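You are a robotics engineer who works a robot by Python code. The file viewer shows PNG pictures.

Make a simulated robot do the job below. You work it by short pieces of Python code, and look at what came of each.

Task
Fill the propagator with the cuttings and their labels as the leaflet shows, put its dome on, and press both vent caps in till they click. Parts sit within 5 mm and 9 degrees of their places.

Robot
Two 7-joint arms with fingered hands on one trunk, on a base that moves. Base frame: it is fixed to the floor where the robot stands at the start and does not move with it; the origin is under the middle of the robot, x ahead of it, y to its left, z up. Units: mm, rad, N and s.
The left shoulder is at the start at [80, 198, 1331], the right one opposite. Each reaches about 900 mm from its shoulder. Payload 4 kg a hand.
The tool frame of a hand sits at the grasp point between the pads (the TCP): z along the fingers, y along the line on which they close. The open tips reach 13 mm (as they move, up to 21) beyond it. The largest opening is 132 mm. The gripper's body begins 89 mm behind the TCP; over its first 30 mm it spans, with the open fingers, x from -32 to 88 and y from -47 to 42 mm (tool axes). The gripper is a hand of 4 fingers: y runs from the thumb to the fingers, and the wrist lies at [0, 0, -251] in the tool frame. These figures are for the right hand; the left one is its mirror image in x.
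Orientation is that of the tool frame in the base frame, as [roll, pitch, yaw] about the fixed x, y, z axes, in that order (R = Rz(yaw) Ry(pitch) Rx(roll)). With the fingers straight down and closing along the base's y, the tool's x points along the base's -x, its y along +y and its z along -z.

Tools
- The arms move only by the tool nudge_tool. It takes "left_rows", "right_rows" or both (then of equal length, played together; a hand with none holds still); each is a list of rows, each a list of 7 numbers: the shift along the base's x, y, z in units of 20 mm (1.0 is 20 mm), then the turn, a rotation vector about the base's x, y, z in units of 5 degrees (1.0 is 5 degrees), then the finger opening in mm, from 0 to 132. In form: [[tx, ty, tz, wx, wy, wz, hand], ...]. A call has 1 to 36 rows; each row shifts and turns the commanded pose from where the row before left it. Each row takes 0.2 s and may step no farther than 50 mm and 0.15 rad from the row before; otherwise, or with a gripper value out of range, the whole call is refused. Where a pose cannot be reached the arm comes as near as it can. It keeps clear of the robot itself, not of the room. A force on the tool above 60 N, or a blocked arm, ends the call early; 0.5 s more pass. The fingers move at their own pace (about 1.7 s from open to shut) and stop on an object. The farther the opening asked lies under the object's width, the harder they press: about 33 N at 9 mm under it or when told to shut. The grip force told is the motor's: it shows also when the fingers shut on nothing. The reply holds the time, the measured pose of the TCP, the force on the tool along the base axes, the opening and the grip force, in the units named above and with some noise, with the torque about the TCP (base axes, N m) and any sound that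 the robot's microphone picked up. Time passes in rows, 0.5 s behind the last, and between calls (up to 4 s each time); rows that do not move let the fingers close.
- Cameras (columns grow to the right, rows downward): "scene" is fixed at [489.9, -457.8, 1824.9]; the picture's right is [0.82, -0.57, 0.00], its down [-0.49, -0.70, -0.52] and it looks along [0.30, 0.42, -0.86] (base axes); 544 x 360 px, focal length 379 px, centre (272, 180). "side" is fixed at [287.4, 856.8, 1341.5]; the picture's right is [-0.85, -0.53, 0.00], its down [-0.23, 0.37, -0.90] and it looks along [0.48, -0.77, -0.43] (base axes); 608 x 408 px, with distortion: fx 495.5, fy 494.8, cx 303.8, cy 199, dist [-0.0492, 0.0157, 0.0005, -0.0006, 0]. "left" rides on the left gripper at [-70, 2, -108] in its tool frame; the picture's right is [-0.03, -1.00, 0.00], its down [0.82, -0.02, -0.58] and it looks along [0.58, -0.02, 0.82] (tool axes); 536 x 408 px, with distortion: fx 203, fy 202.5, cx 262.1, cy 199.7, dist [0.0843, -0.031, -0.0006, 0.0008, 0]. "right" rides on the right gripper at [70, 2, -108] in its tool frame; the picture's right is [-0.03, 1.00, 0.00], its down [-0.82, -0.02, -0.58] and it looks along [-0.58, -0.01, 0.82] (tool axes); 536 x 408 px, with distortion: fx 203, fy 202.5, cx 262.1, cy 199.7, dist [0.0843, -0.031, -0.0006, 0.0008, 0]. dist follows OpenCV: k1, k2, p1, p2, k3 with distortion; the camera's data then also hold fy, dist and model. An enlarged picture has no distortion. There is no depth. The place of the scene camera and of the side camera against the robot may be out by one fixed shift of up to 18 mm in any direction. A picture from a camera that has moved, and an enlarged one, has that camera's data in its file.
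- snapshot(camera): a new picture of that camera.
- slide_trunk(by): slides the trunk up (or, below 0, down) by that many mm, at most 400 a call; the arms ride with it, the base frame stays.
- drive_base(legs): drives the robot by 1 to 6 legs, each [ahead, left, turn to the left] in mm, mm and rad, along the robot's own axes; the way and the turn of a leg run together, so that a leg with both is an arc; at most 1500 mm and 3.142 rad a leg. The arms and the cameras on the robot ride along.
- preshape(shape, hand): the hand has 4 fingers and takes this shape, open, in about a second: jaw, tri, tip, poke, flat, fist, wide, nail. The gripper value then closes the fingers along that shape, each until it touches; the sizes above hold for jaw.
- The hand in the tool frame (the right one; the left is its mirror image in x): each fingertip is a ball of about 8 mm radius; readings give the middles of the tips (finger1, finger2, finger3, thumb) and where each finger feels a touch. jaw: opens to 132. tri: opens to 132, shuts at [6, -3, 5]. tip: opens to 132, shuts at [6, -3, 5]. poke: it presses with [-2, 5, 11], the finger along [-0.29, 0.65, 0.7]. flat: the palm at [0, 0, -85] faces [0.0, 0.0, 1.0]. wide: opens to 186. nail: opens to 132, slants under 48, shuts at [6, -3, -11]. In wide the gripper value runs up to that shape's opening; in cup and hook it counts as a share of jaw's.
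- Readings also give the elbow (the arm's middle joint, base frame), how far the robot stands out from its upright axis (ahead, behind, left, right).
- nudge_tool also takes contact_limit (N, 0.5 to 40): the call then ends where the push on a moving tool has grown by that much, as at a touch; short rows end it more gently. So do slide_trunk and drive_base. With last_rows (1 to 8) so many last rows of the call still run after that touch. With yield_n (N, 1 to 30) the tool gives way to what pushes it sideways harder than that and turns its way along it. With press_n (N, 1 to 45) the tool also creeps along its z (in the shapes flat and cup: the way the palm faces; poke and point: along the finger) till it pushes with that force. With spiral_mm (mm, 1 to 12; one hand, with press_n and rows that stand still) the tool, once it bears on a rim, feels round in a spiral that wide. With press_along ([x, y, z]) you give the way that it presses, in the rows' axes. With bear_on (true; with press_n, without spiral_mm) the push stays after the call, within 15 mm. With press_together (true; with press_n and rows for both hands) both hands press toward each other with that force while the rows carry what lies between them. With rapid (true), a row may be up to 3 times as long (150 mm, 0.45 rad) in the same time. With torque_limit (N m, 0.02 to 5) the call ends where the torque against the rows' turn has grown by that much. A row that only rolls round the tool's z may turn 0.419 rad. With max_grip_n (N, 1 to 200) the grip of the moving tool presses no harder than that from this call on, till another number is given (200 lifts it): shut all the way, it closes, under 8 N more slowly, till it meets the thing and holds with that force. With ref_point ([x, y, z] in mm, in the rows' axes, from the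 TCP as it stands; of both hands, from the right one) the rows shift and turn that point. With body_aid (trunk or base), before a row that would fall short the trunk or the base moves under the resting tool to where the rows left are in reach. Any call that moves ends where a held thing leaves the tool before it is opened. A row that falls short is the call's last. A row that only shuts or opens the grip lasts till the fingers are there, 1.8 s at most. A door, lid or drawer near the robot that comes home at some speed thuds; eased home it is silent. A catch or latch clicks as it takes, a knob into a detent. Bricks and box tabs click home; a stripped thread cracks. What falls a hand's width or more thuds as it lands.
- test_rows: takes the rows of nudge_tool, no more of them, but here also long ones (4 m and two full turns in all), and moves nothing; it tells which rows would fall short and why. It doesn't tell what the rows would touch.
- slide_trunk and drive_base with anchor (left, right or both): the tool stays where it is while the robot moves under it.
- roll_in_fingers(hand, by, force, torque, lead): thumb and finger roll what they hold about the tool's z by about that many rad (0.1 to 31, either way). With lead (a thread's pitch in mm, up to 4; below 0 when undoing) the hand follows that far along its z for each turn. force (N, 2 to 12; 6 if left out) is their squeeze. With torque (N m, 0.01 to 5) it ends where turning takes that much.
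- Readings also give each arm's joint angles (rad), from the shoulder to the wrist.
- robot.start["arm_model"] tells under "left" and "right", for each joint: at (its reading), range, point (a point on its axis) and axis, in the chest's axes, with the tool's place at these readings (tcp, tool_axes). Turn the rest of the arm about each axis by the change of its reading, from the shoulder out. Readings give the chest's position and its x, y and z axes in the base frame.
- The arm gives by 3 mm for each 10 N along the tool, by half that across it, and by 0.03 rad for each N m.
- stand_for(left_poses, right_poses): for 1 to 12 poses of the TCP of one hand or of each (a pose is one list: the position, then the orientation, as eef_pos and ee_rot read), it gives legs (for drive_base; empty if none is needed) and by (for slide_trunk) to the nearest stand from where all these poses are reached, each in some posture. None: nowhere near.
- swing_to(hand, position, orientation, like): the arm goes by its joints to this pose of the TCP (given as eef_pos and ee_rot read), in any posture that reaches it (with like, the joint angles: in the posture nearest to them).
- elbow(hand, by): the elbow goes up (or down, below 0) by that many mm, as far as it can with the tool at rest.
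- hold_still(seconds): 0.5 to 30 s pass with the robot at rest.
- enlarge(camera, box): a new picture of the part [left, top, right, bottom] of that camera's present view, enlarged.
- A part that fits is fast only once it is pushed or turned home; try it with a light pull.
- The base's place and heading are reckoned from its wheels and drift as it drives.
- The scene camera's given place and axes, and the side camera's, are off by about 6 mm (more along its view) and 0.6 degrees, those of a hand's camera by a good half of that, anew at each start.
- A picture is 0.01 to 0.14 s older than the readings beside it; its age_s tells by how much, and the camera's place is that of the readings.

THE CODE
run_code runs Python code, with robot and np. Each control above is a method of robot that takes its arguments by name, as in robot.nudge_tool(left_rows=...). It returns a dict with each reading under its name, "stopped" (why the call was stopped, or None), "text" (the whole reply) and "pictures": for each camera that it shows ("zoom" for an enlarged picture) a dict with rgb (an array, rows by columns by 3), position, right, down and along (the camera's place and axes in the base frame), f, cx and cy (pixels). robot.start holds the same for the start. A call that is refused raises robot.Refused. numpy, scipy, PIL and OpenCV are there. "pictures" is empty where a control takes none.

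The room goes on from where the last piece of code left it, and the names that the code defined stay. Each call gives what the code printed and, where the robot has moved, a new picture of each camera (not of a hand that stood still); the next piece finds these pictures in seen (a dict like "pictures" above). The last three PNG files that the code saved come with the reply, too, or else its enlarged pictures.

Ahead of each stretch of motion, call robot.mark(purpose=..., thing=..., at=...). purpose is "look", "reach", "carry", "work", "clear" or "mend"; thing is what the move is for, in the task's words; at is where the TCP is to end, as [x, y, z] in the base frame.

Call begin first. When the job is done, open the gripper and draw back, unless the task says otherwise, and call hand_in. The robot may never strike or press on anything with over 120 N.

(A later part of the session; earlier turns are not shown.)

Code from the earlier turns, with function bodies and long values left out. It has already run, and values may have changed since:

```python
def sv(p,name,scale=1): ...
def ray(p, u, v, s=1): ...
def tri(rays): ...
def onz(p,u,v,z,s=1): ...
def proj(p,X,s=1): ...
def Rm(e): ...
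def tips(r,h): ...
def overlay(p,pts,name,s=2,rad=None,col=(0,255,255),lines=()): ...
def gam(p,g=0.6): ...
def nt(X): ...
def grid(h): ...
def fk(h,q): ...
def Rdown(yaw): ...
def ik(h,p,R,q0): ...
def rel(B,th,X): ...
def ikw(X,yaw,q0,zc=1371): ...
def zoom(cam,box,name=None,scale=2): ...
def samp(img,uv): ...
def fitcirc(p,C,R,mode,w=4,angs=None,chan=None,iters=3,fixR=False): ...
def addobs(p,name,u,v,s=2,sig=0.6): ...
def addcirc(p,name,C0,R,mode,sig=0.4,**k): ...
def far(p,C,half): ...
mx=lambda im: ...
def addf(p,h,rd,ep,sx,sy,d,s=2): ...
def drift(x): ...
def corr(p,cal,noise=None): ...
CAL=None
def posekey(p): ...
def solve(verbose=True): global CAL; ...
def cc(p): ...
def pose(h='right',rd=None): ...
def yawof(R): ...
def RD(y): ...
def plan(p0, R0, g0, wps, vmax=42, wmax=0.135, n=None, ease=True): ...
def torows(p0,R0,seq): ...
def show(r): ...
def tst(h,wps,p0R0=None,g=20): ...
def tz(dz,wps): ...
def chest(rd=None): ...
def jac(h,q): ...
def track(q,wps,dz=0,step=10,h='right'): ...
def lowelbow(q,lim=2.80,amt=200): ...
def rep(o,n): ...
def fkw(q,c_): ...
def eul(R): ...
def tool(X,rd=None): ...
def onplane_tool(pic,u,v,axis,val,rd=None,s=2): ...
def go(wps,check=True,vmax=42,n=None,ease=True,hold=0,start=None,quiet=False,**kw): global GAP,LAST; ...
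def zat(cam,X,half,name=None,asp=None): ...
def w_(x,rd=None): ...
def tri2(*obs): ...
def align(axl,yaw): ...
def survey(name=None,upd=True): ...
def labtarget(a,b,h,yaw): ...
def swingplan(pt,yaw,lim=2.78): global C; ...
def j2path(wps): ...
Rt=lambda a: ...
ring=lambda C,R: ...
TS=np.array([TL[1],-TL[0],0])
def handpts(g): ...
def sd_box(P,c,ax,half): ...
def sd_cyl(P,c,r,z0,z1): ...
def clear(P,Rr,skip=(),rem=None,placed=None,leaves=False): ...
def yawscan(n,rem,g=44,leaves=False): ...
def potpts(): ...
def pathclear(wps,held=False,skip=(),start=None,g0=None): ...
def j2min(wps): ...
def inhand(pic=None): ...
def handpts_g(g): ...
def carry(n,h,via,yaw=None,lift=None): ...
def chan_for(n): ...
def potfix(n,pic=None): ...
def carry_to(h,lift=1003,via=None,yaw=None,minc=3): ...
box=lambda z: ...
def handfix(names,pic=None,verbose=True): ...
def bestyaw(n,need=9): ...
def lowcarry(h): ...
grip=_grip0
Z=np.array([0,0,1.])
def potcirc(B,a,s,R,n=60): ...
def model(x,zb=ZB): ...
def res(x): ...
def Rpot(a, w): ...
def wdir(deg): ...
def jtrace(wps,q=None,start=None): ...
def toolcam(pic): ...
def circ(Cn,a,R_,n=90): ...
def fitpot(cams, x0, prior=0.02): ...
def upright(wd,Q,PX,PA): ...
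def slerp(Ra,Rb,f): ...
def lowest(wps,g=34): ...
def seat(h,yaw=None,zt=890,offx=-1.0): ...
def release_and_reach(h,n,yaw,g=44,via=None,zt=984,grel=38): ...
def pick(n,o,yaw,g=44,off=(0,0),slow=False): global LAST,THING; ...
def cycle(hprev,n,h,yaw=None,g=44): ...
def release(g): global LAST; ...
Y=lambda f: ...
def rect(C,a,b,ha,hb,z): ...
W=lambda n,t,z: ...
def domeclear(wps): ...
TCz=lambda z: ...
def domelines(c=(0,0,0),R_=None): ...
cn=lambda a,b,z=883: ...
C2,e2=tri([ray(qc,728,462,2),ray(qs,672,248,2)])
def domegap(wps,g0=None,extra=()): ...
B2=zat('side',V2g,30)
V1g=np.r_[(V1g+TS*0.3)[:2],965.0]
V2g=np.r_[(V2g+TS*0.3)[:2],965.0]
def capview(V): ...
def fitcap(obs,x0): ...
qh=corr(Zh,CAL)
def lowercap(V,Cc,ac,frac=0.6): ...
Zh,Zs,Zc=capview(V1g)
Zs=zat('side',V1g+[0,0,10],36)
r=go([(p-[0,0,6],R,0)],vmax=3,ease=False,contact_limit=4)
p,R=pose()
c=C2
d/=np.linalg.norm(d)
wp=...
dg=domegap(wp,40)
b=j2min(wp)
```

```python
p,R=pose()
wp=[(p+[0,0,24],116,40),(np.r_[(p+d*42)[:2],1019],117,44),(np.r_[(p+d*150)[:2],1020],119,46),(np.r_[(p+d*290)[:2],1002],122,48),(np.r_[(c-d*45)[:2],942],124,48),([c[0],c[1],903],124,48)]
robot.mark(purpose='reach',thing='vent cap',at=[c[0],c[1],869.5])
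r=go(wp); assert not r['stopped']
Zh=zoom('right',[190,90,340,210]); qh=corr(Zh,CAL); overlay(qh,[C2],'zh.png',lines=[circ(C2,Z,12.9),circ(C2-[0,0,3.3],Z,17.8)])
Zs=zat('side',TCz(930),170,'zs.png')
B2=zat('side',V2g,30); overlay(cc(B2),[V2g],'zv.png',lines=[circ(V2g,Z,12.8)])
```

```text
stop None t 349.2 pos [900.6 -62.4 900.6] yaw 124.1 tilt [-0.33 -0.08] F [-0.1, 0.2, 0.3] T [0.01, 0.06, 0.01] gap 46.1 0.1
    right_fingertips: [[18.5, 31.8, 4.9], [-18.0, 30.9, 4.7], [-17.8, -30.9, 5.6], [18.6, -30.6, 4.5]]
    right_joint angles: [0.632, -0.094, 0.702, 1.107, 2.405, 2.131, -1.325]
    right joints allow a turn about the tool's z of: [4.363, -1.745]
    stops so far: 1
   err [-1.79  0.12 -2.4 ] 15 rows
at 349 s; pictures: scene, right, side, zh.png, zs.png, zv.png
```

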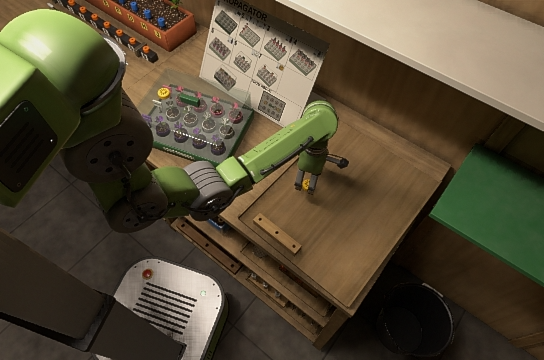

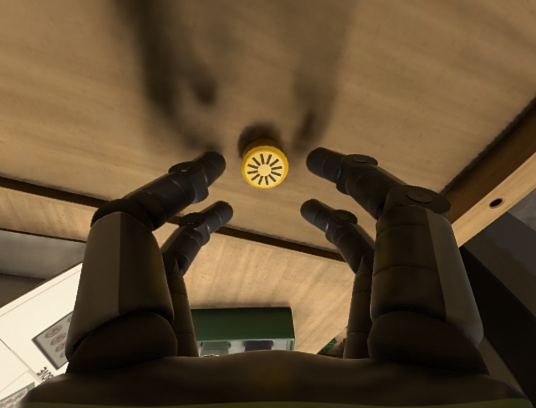

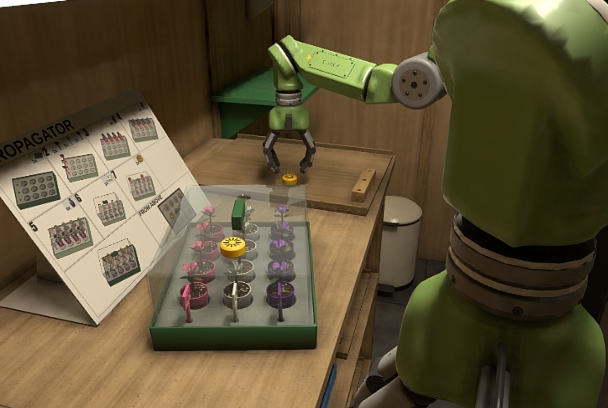

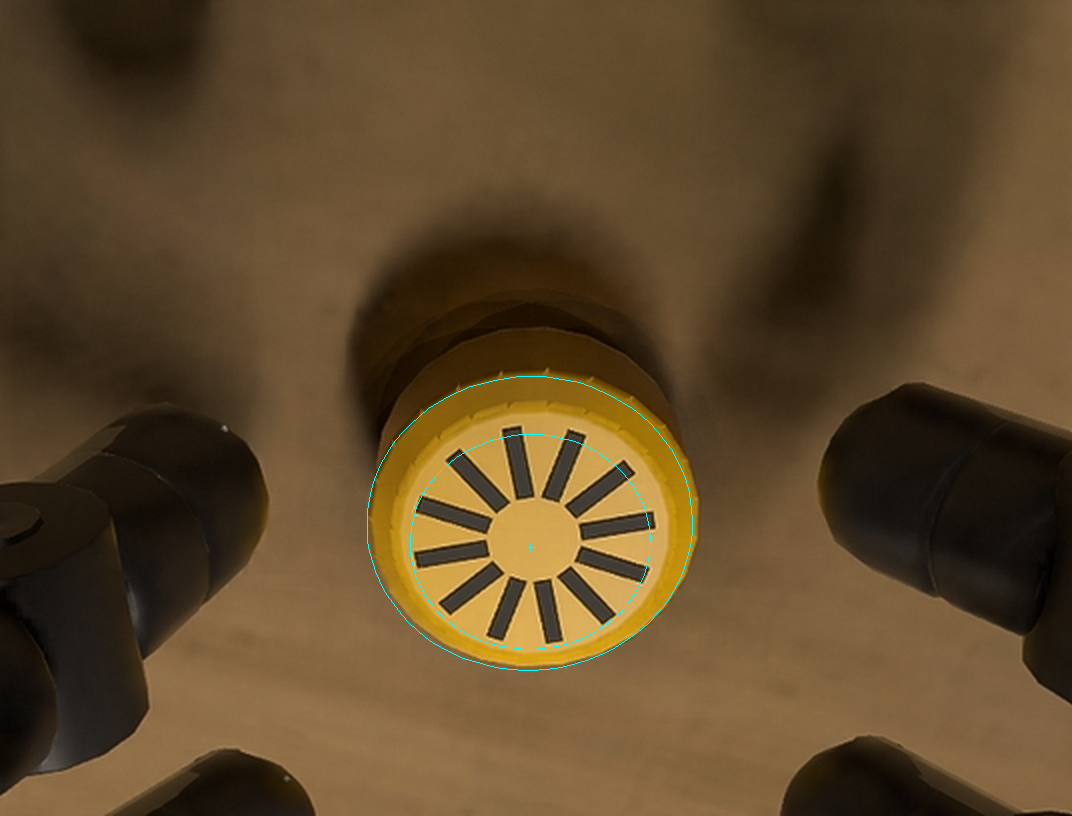

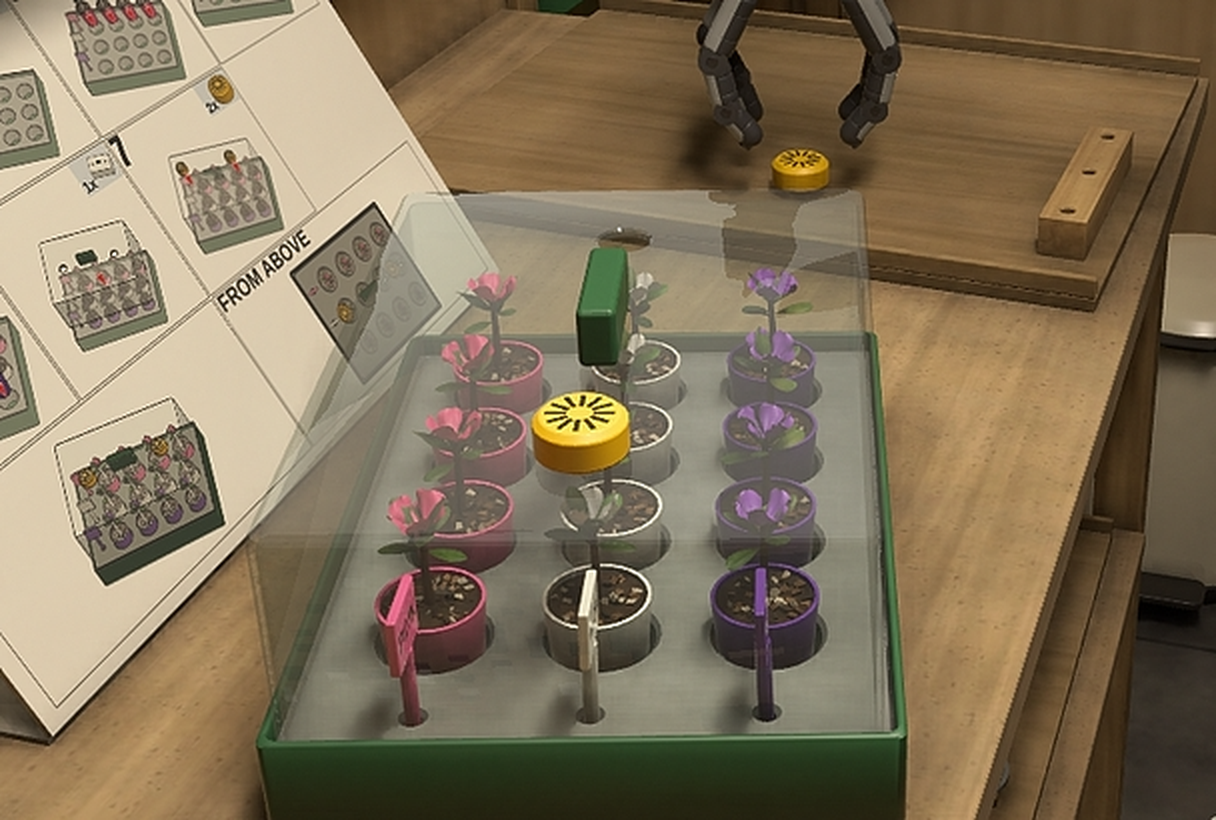

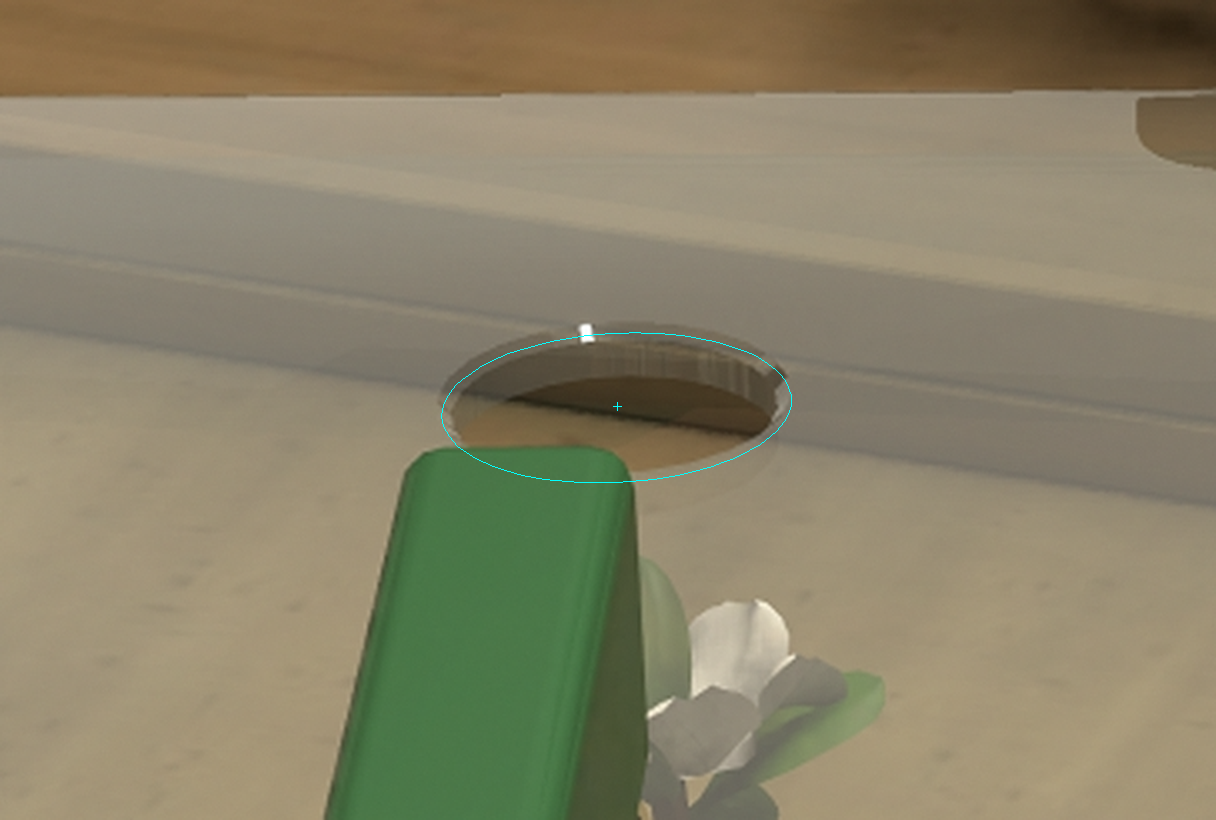

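```python
c=onz(qh,534,539,869.75,2); print(c-C2); c=0.7*c+0.3*C2
r=go([([c[0],c[1],882],124,44),([c[0],c[1],869.8],124,42)],vmax=12)
assert not r['stopped'] and 'right_touch' not in r['text']
r=grip(0,max_grip_n=11)
four=lambda r: 'right_touch:' in r['text'] and r['text'].split('right_touch:')[1].split('\n')[0].count('[')==5
if not four(r): r=robot.hold_still(seconds=0.5); LAST=r; show(r)
assert four(r)
p,R=pose(); y0=yawof(R); YP=y0-9.1; H=V2g-RD(YP)@np.array([-0.4,0,0]); H[2]=995
d=np.r_[(H-p)[:2],0]; L=np.linalg.norm(d); d/=L
wp=[(p+[0,0,22],y0,0),(np.r_[(p+d*40)[:2],950],y0-1,0),(np.r_[(p+d*170)[:2],1006],y0-5,0),(np.r_[(H-d*30)[:2],1006],YP,0),(H,YP,0)]
dg=domegap(wp); b=j2min(wp); print(dg,b); assert dg['dome'][0]>2 and dg['handle'][0]>8 and 'every' in b[2]
robot.mark(purpose='carry',thing='vent cap',at=[H[0],H[1],981])
r=go(wp); assert not r['stopped']
Zh,Zs,Zc=capview(V2g)
```

```text
[ 0.18 -1.04 -0.02]
stop None t 350.7 pos [902.9 -62.3 868.5] yaw 123.6 tilt [ 0.27 -0.03] F [0.1, 0.1, 1.0] T [0.01, 0.01, 0.0] gap 42.2 0.1
    right_fingertips: [[17.6, 29.9, 4.9], [-18.0, 29.0, 5.1], [-17.5, -28.5, 6.0], [17.5, -29.3, 5.4]]
    right_joint angles: [0.634, -0.059, 0.618, 1.063, 2.494, 1.974, -1.229]
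    right joints allow a turn about the tool's z of: [4.189, -1.745]
    stops so far: 1
   err [ 0.39  0.95 -1.3 ] 5 rows
stop None t 352.6 pos [903.2 -62.6 868.6] yaw 123.6 tilt [ 0.27 -0.03] F [-0.1, -0.4, 0.3] T [0.02, -0.01, -0.01] gap 14.3 10.8
    right_mean force: [-0.1, -0.17, 0.1]
    right_fingertips: [[18.2, 15.0, 4.6], [-18.2, 11.0, 3.2], [-17.3, -12.4, 3.9], [19.1, -11.0, 3.1]]
    right_touch: [[14.9, 11.4, 2.9], [-13.9, 10.1, 6.2], [-14.4, -9.8, 4.0], [15.5, -8.5, 3.4]]
    right_joint angles: [0.634, -0.059, 0.618, 1.061, 2.494, 1.974, -1.23]
    right joints allow a turn about the tool's z of: [4.189, -1.745]
    stops so far: 1
{'dome': (2.5, [792.0, 245.0, 995.0]), 'handle': (31.4, [792.0, 245.0, 995.0])} (-0.27, 1.32, 'every row is in reach')
stop None t 356.1 pos [791.7 242.9 994.5] yaw 114.8 tilt [-0.06 -0.09] F [-0.9, -0.1, -0.3] T [0.01, -0.02, -0.01] gap 13.2 11.4
    right_fingertips: [[18.2, 15.0, 4.6], [-18.2, 11.0, 3.2], [-17.3, -12.4, 3.9], [18.8, -11.1, 4.0]]
    right_touch: [[15.6, 11.1, 4.7], [-14.0, 9.1, 5.6], [-14.6, -9.6, 4.9], [16.4, -9.0, 4.1]]
    right_joint angles: [-0.148, -0.028, 0.787, 1.194, 2.122, 2.546, -0.665]
    right joints allow a turn about the tool's z of: [3.84, -2.618]
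    stops so far: 1
   err [ 0.04 -2.21 -0.5 ] 12 rows
at 356 s; pictures: scene, right, side, zh.png, zs.png, zc.png
```

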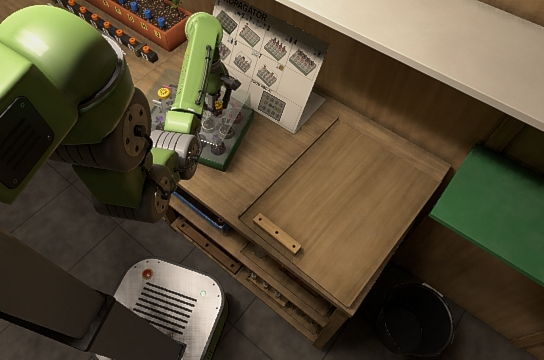

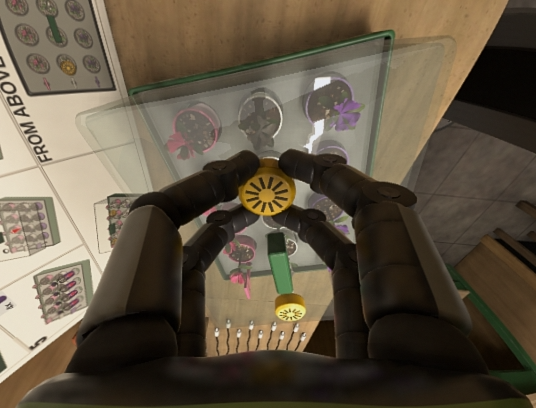

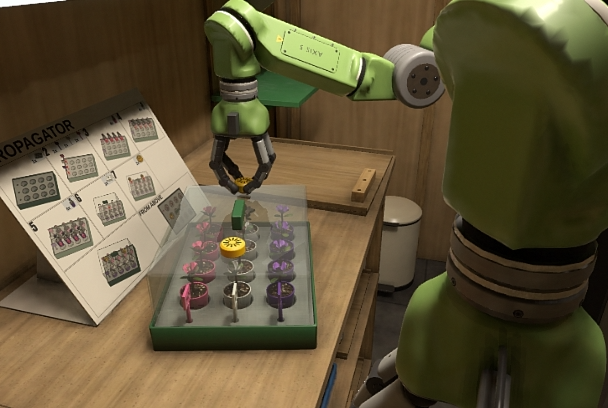

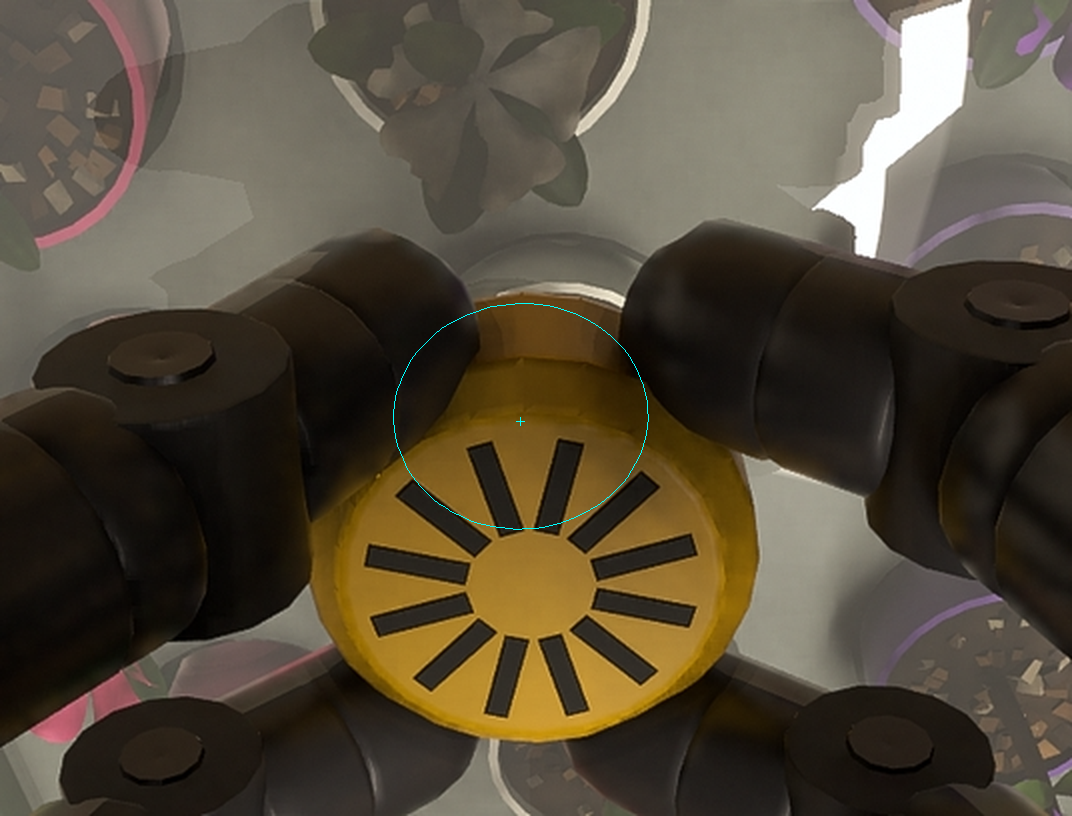

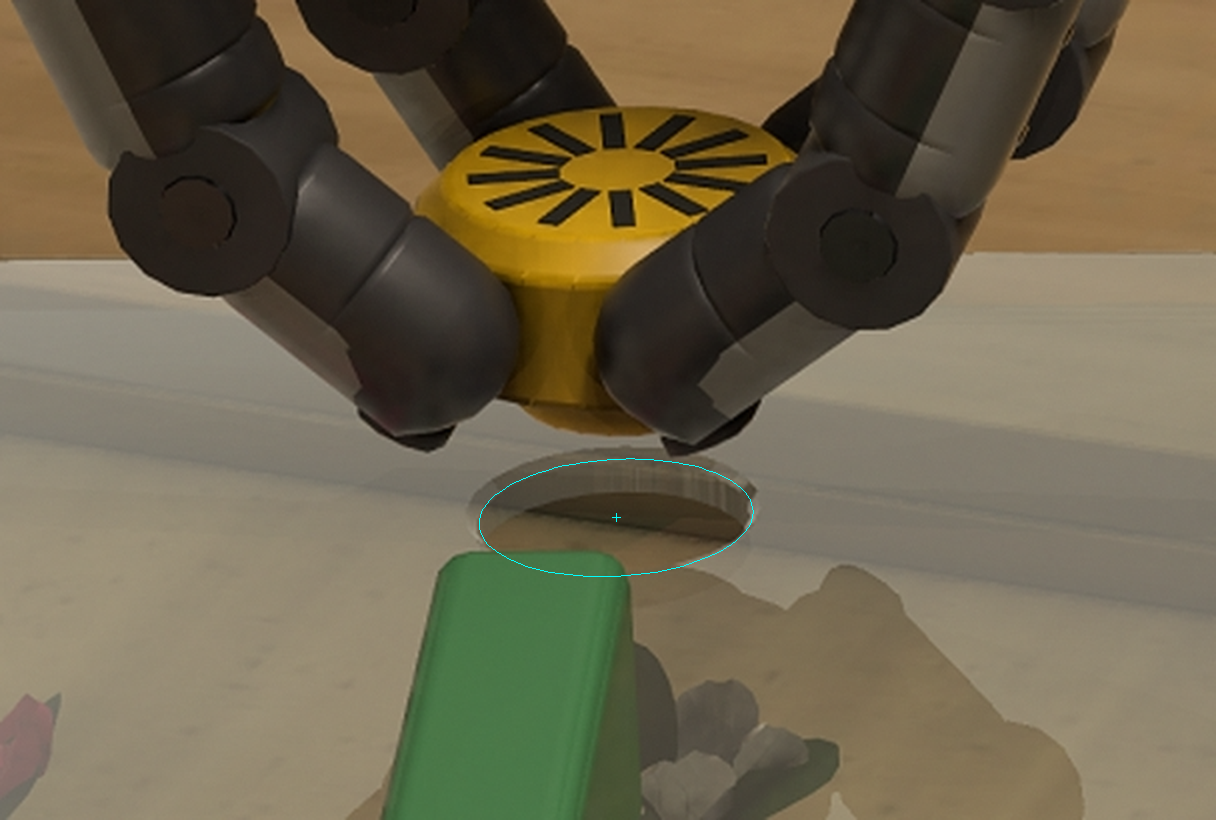

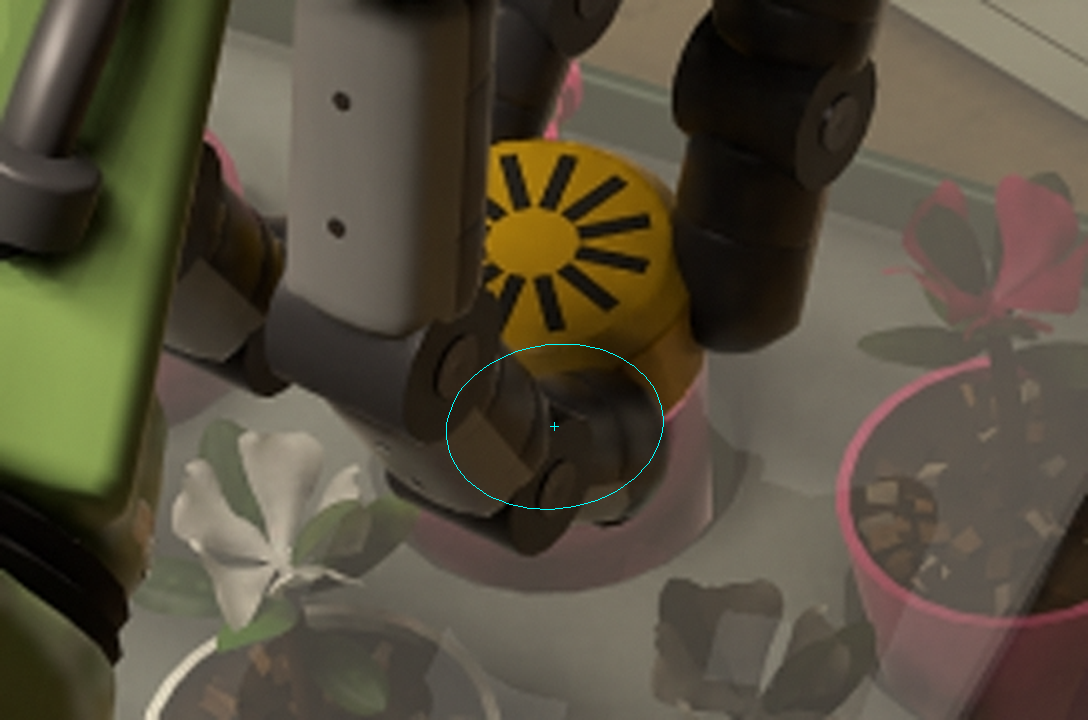

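```python
qh=corr(Zh,CAL); qs=cc(Zs); qc=cc(Zc)
ho=[(480,445),(571,441),(650,479),(695,545),(695,616),(649,677),(578,713),(494,714),(422,685),(374,627),(367,556),(405,488)]
so=[(612,115),(686,117),(741,134),(766,160),(624,225),(548,222),(491,205),(469,179),(484,150),(537,127)]
co=[(508,157),(569,157),(622,180),(648,221),(646,265),(612,305),(556,328)]
p,R=pose()
Cc,ac,dh,e=fitcap([(qs,so,12.87,1,False),(qc,co,12.87,0.7,False),(qh,ho,12.87,1,True),(qs,[(617,169)],0,1,False),(qh,[(531,583)],0,1,True),(qc,[(532,242)],0,1,False)],p)
print(Cc,ac,dh,e,'tilt',np.degrees(np.arccos(ac[2]))); print('tool',tool(Cc-dh),R.T@ac); print('plug bottom',Cc-20.3*ac,'vent',V2g)
assert e<0.6 and np.degrees(np.arccos(ac[2]))<6 and np.linalg.norm((Cc-20.3*ac-V2g)[:2])<4.5
r=lowercap(V2g,Cc,ac,frac=0.5)
Zh,Zs,Zc=capview(V2g)
```

```text
[791.52 242.75 997.39] [ 0.02 -0.02  1.  ] [-0.89  0.16  0.39] 0.27112965143339407 tilt 1.4750301241528816
tool [[ 0.59 -0.51 -2.5 ]] [ 0.02 -0.01 -1.  ]
plug bottom [791.1  243.06 977.1 ] vent [791.5  245.47 965.  ]
stop stopped in row 7 (right hand): the force on the tool changed by as much as was asked; the commanded pose now lies on the row's line, as far along as the tool got t 358.2 pos [793.5 247.3 979.9] yaw 114.9 tilt [ 0.33 -0.35] F [-0.6, 0.4, 0.3] T [0.02, 0.0, -0.01] gap 13.3 11.3
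    right_fingertips: [[18.2, 15.0, 4.6], [-18.2, 11.0, 3.2], [-17.3, -12.4, 3.9], [17.9, -11.4, 4.3]]
    right_touch: [[14.9, 11.0, 4.1], [-13.3, 9.3, 5.8], [-14.0, -10.6, 5.5], [16.5, -9.4, 4.3]]
    right_joint angles: [-0.157, -0.002, 0.721, 1.199, 2.166, 2.478, -0.606]
    right joints allow a turn about the tool's z of: [3.84, -2.618]
    stops so far: 1
    stopped in row 7 (right hand): the force on the tool changed by as much as was asked; the commanded pose now lies on the row's line, as far along as the tool got
   err [1.58 1.85 4.49] 7 rows
plug bottom z [793.08 247.33 962.49]
at 358 s; pictures: scene, right, side, zh.png, zs.png, zc.png
```

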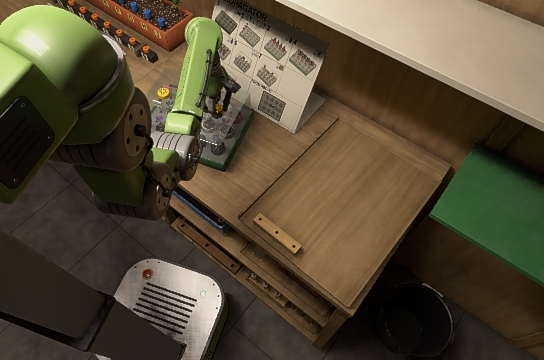

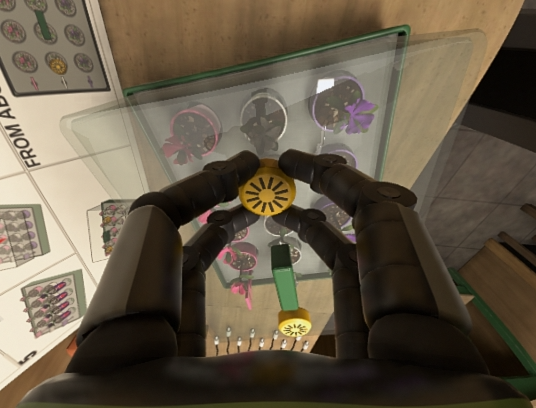

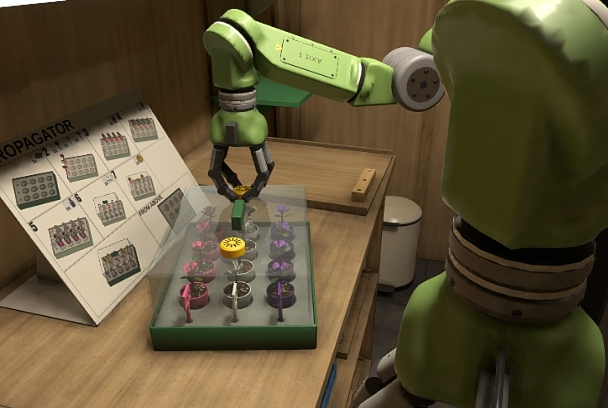

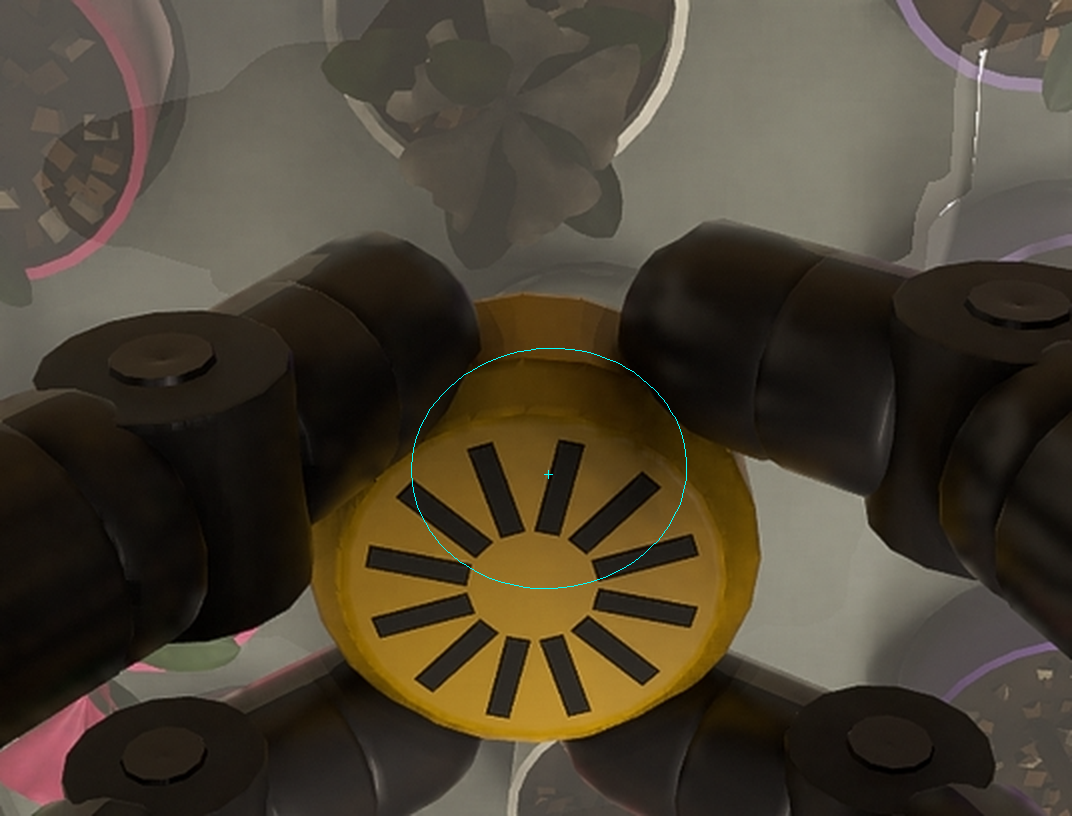

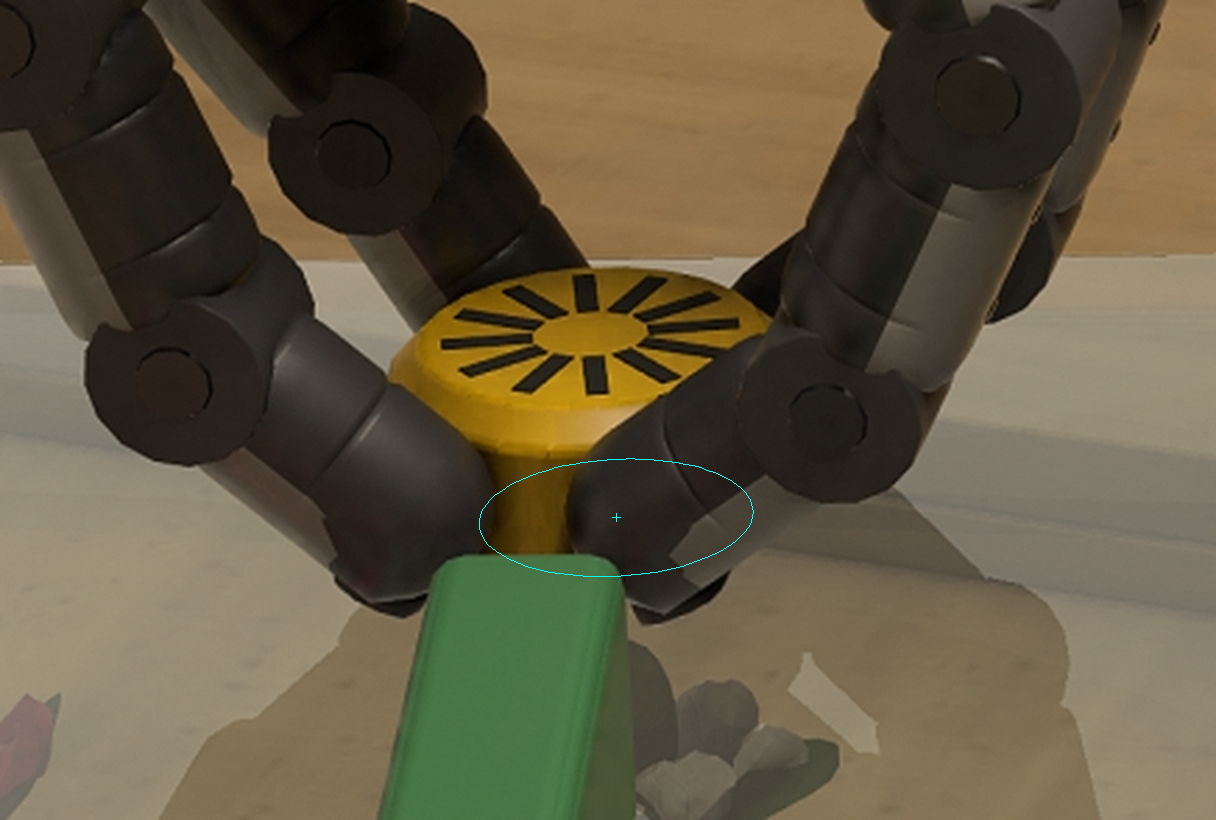

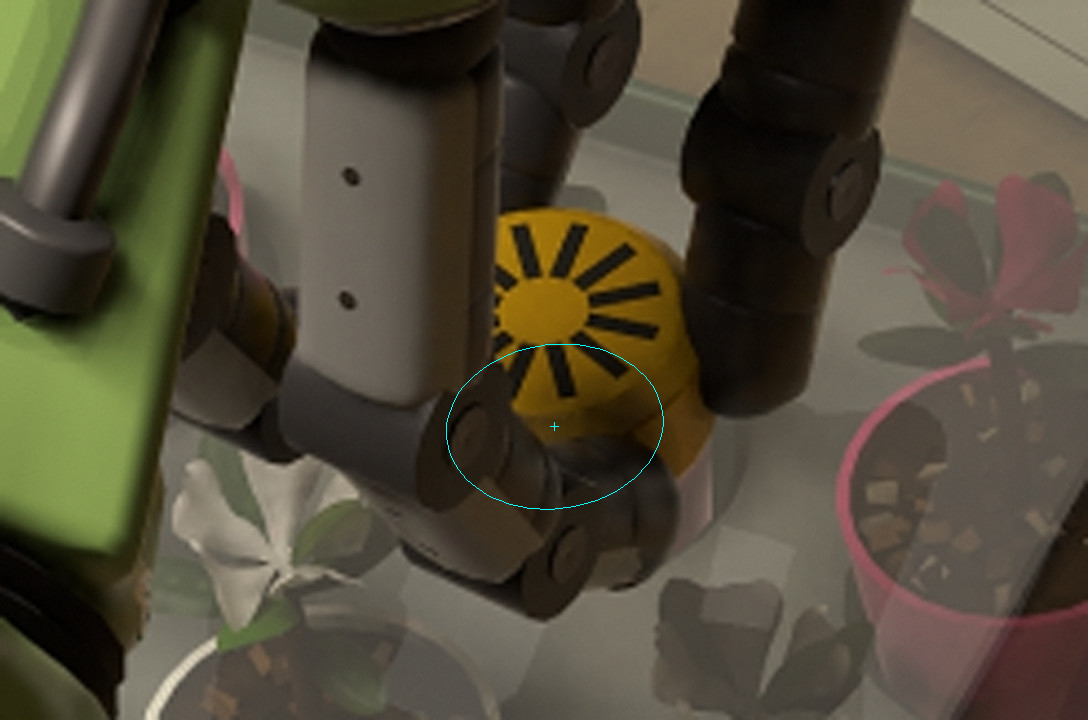

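```python
robot.mark(purpose='work',thing='vent cap',at=[V2g[0],V2g[1],977])
s_=(-TS*0.8/20).tolist()
r=robot.nudge_tool(right_rows=[[s_[0],s_[1],0,0,0,0,0]]*2+[[0,0,0,0,0,0,0]]*5,press_n=20,press_along=[0,0,-1],max_grip_n=24); LAST=r; show(r)
Zh,Zs,Zc=capview(V2g)
```

```text
stop None t 359.9 pos [792.  245.4 977.9] yaw 114.5 tilt [0.75 0.09] F [1.0, -2.8, 21.2] T [-0.05, 0.06, -0.08] gap 13.9 23.6
    right_mean force: [1.13, -2.43, 18.97]
    right_fingertips: [[18.1, 14.2, 2.1], [-17.7, 7.5, 3.2], [-18.1, -10.8, 2.9], [20.5, -7.6, 1.8]]
    right_touch: [[16.0, 11.3, 5.6], [-15.5, 8.2, 6.7], [-16.3, -9.3, 6.2], [16.2, -8.3, 4.7]]
    right_joint angles: [-0.159, 0.002, 0.702, 1.211, 2.185, 2.452, -0.583]
    right joints allow a turn about the tool's z of: [3.665, -2.618]
    stops so far: 1
at 360 s; pictures: scene, side, zh.png, zs.png, zc.png
```

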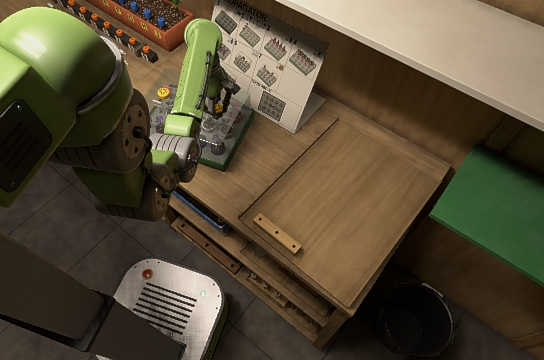

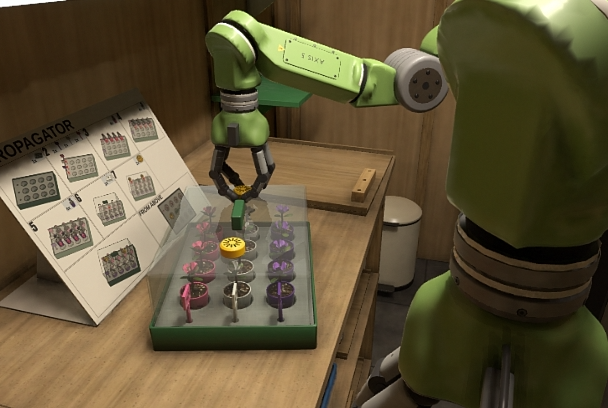

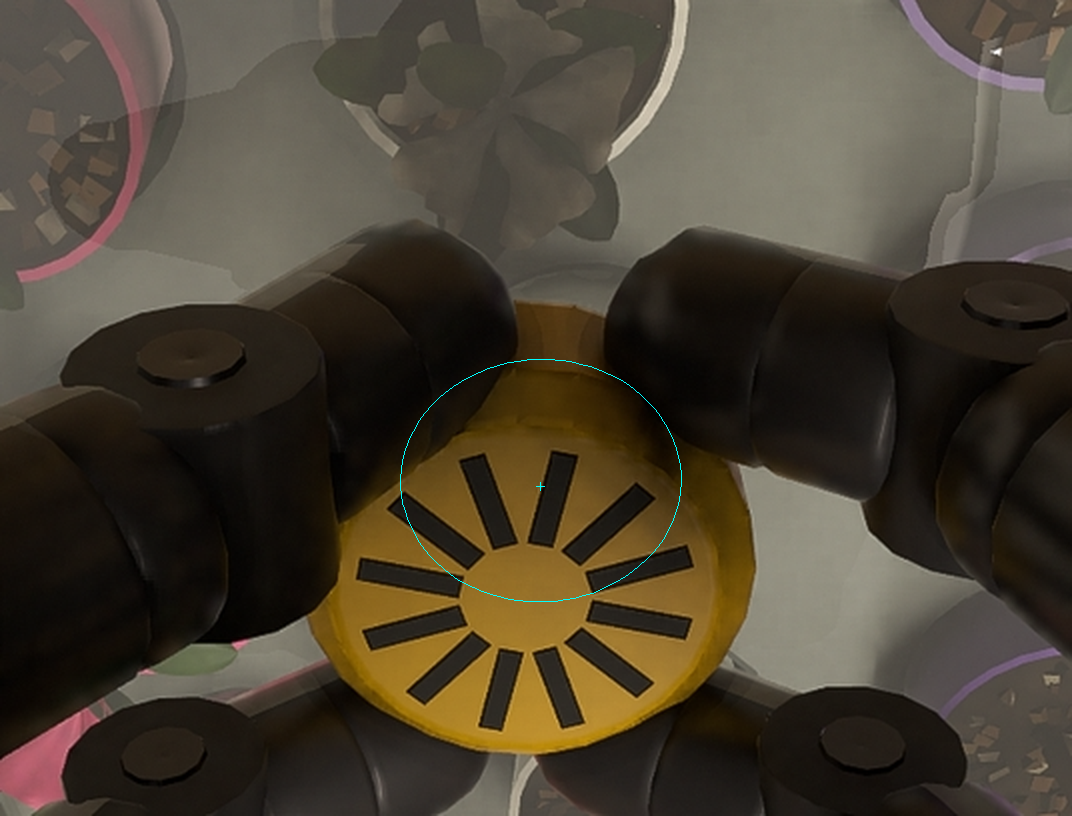

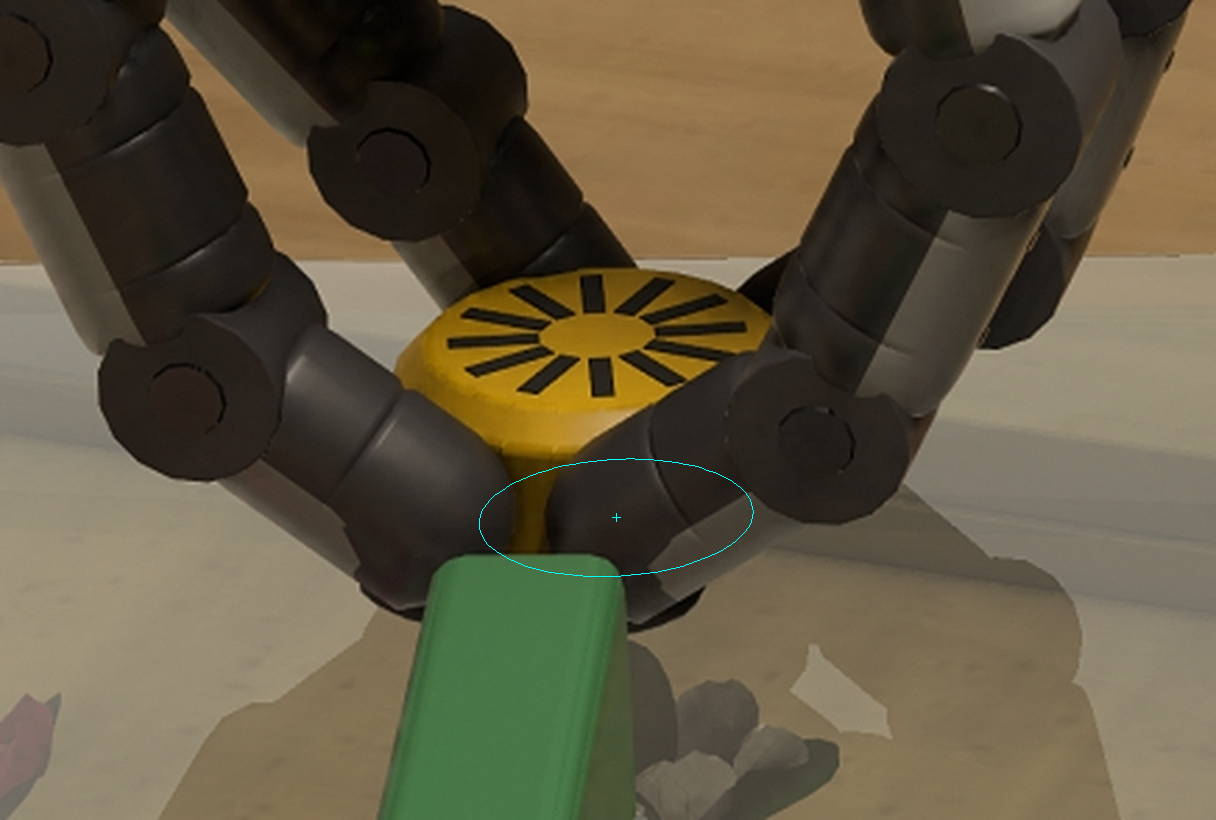

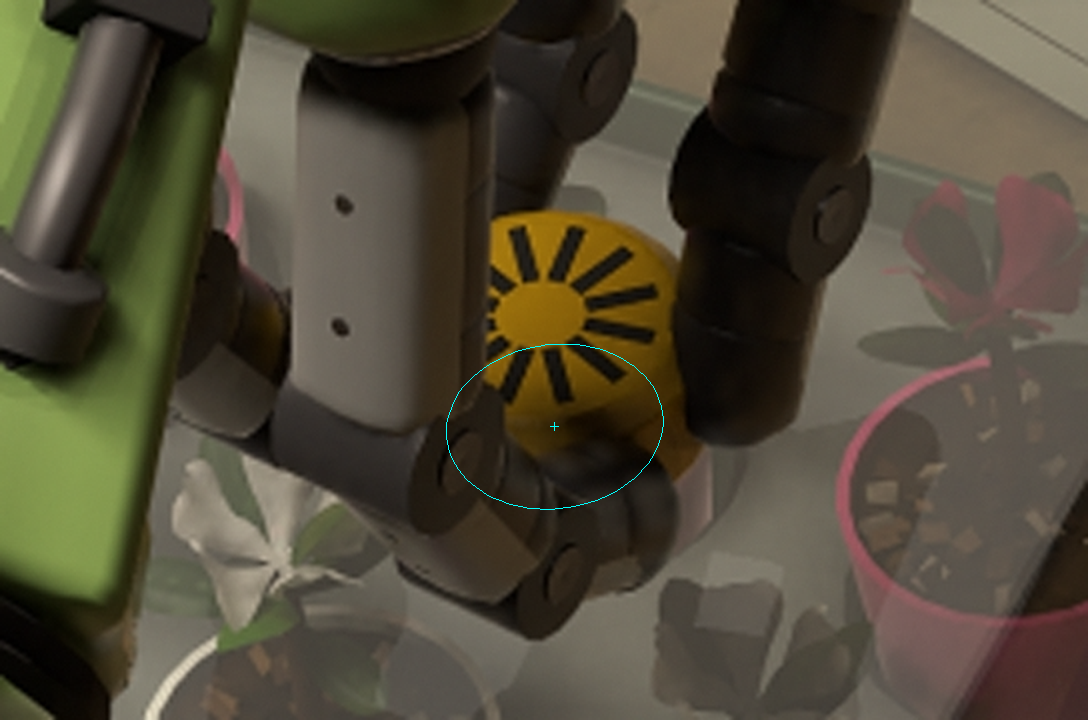

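```python
robot.mark(purpose='mend',thing='vent cap',at=[V2g[0],V2g[1],984])
r=robot.nudge_tool(right_rows=[[0,0,0.12,0,0,0,34],[0,0,0.12,0,0,0,34],[0,0,0,0,0,0,34],[0,0,0,0,0,0,34]]); LAST=r; GAP=34; show(r)
if np.abs(np.array(r['right_fingertips'])[:,1]).min()<21: r=robot.hold_still(seconds=0.6); LAST=r; show(r)
Zh,Zs,Zc=capview(V2g)
```

```text
stop None t 361.2 pos [791.1 248.1 978.5] yaw 114.4 tilt [ 0.75 -0.04] F [1.7, 0.2, 12.7] T [0.03, 0.13, 0.02] gap 41.5 3.8
    right_mean force: [0.64, -0.21, 10.73]
    right_fingertips: [[18.1, 27.1, 4.2], [-18.0, 25.4, 4.4], [-18.1, -25.3, 3.8], [18.4, -29.4, 4.8]]
    right_touch: [[18.0, 26.9, 13.1], [-20.2, 25.3, 13.6], [-19.8, -25.1, 13.4], [13.2, -32.4, 14.6]]
    right_joint angles: [-0.161, -0.002, 0.71, 1.213, 2.176, 2.463, -0.586]
    right joints allow a turn about the tool's z of: [3.665, -2.618]
    stops so far: 1
at 361 s; pictures: scene, right, side, zh.png, zs.png, zc.png
```

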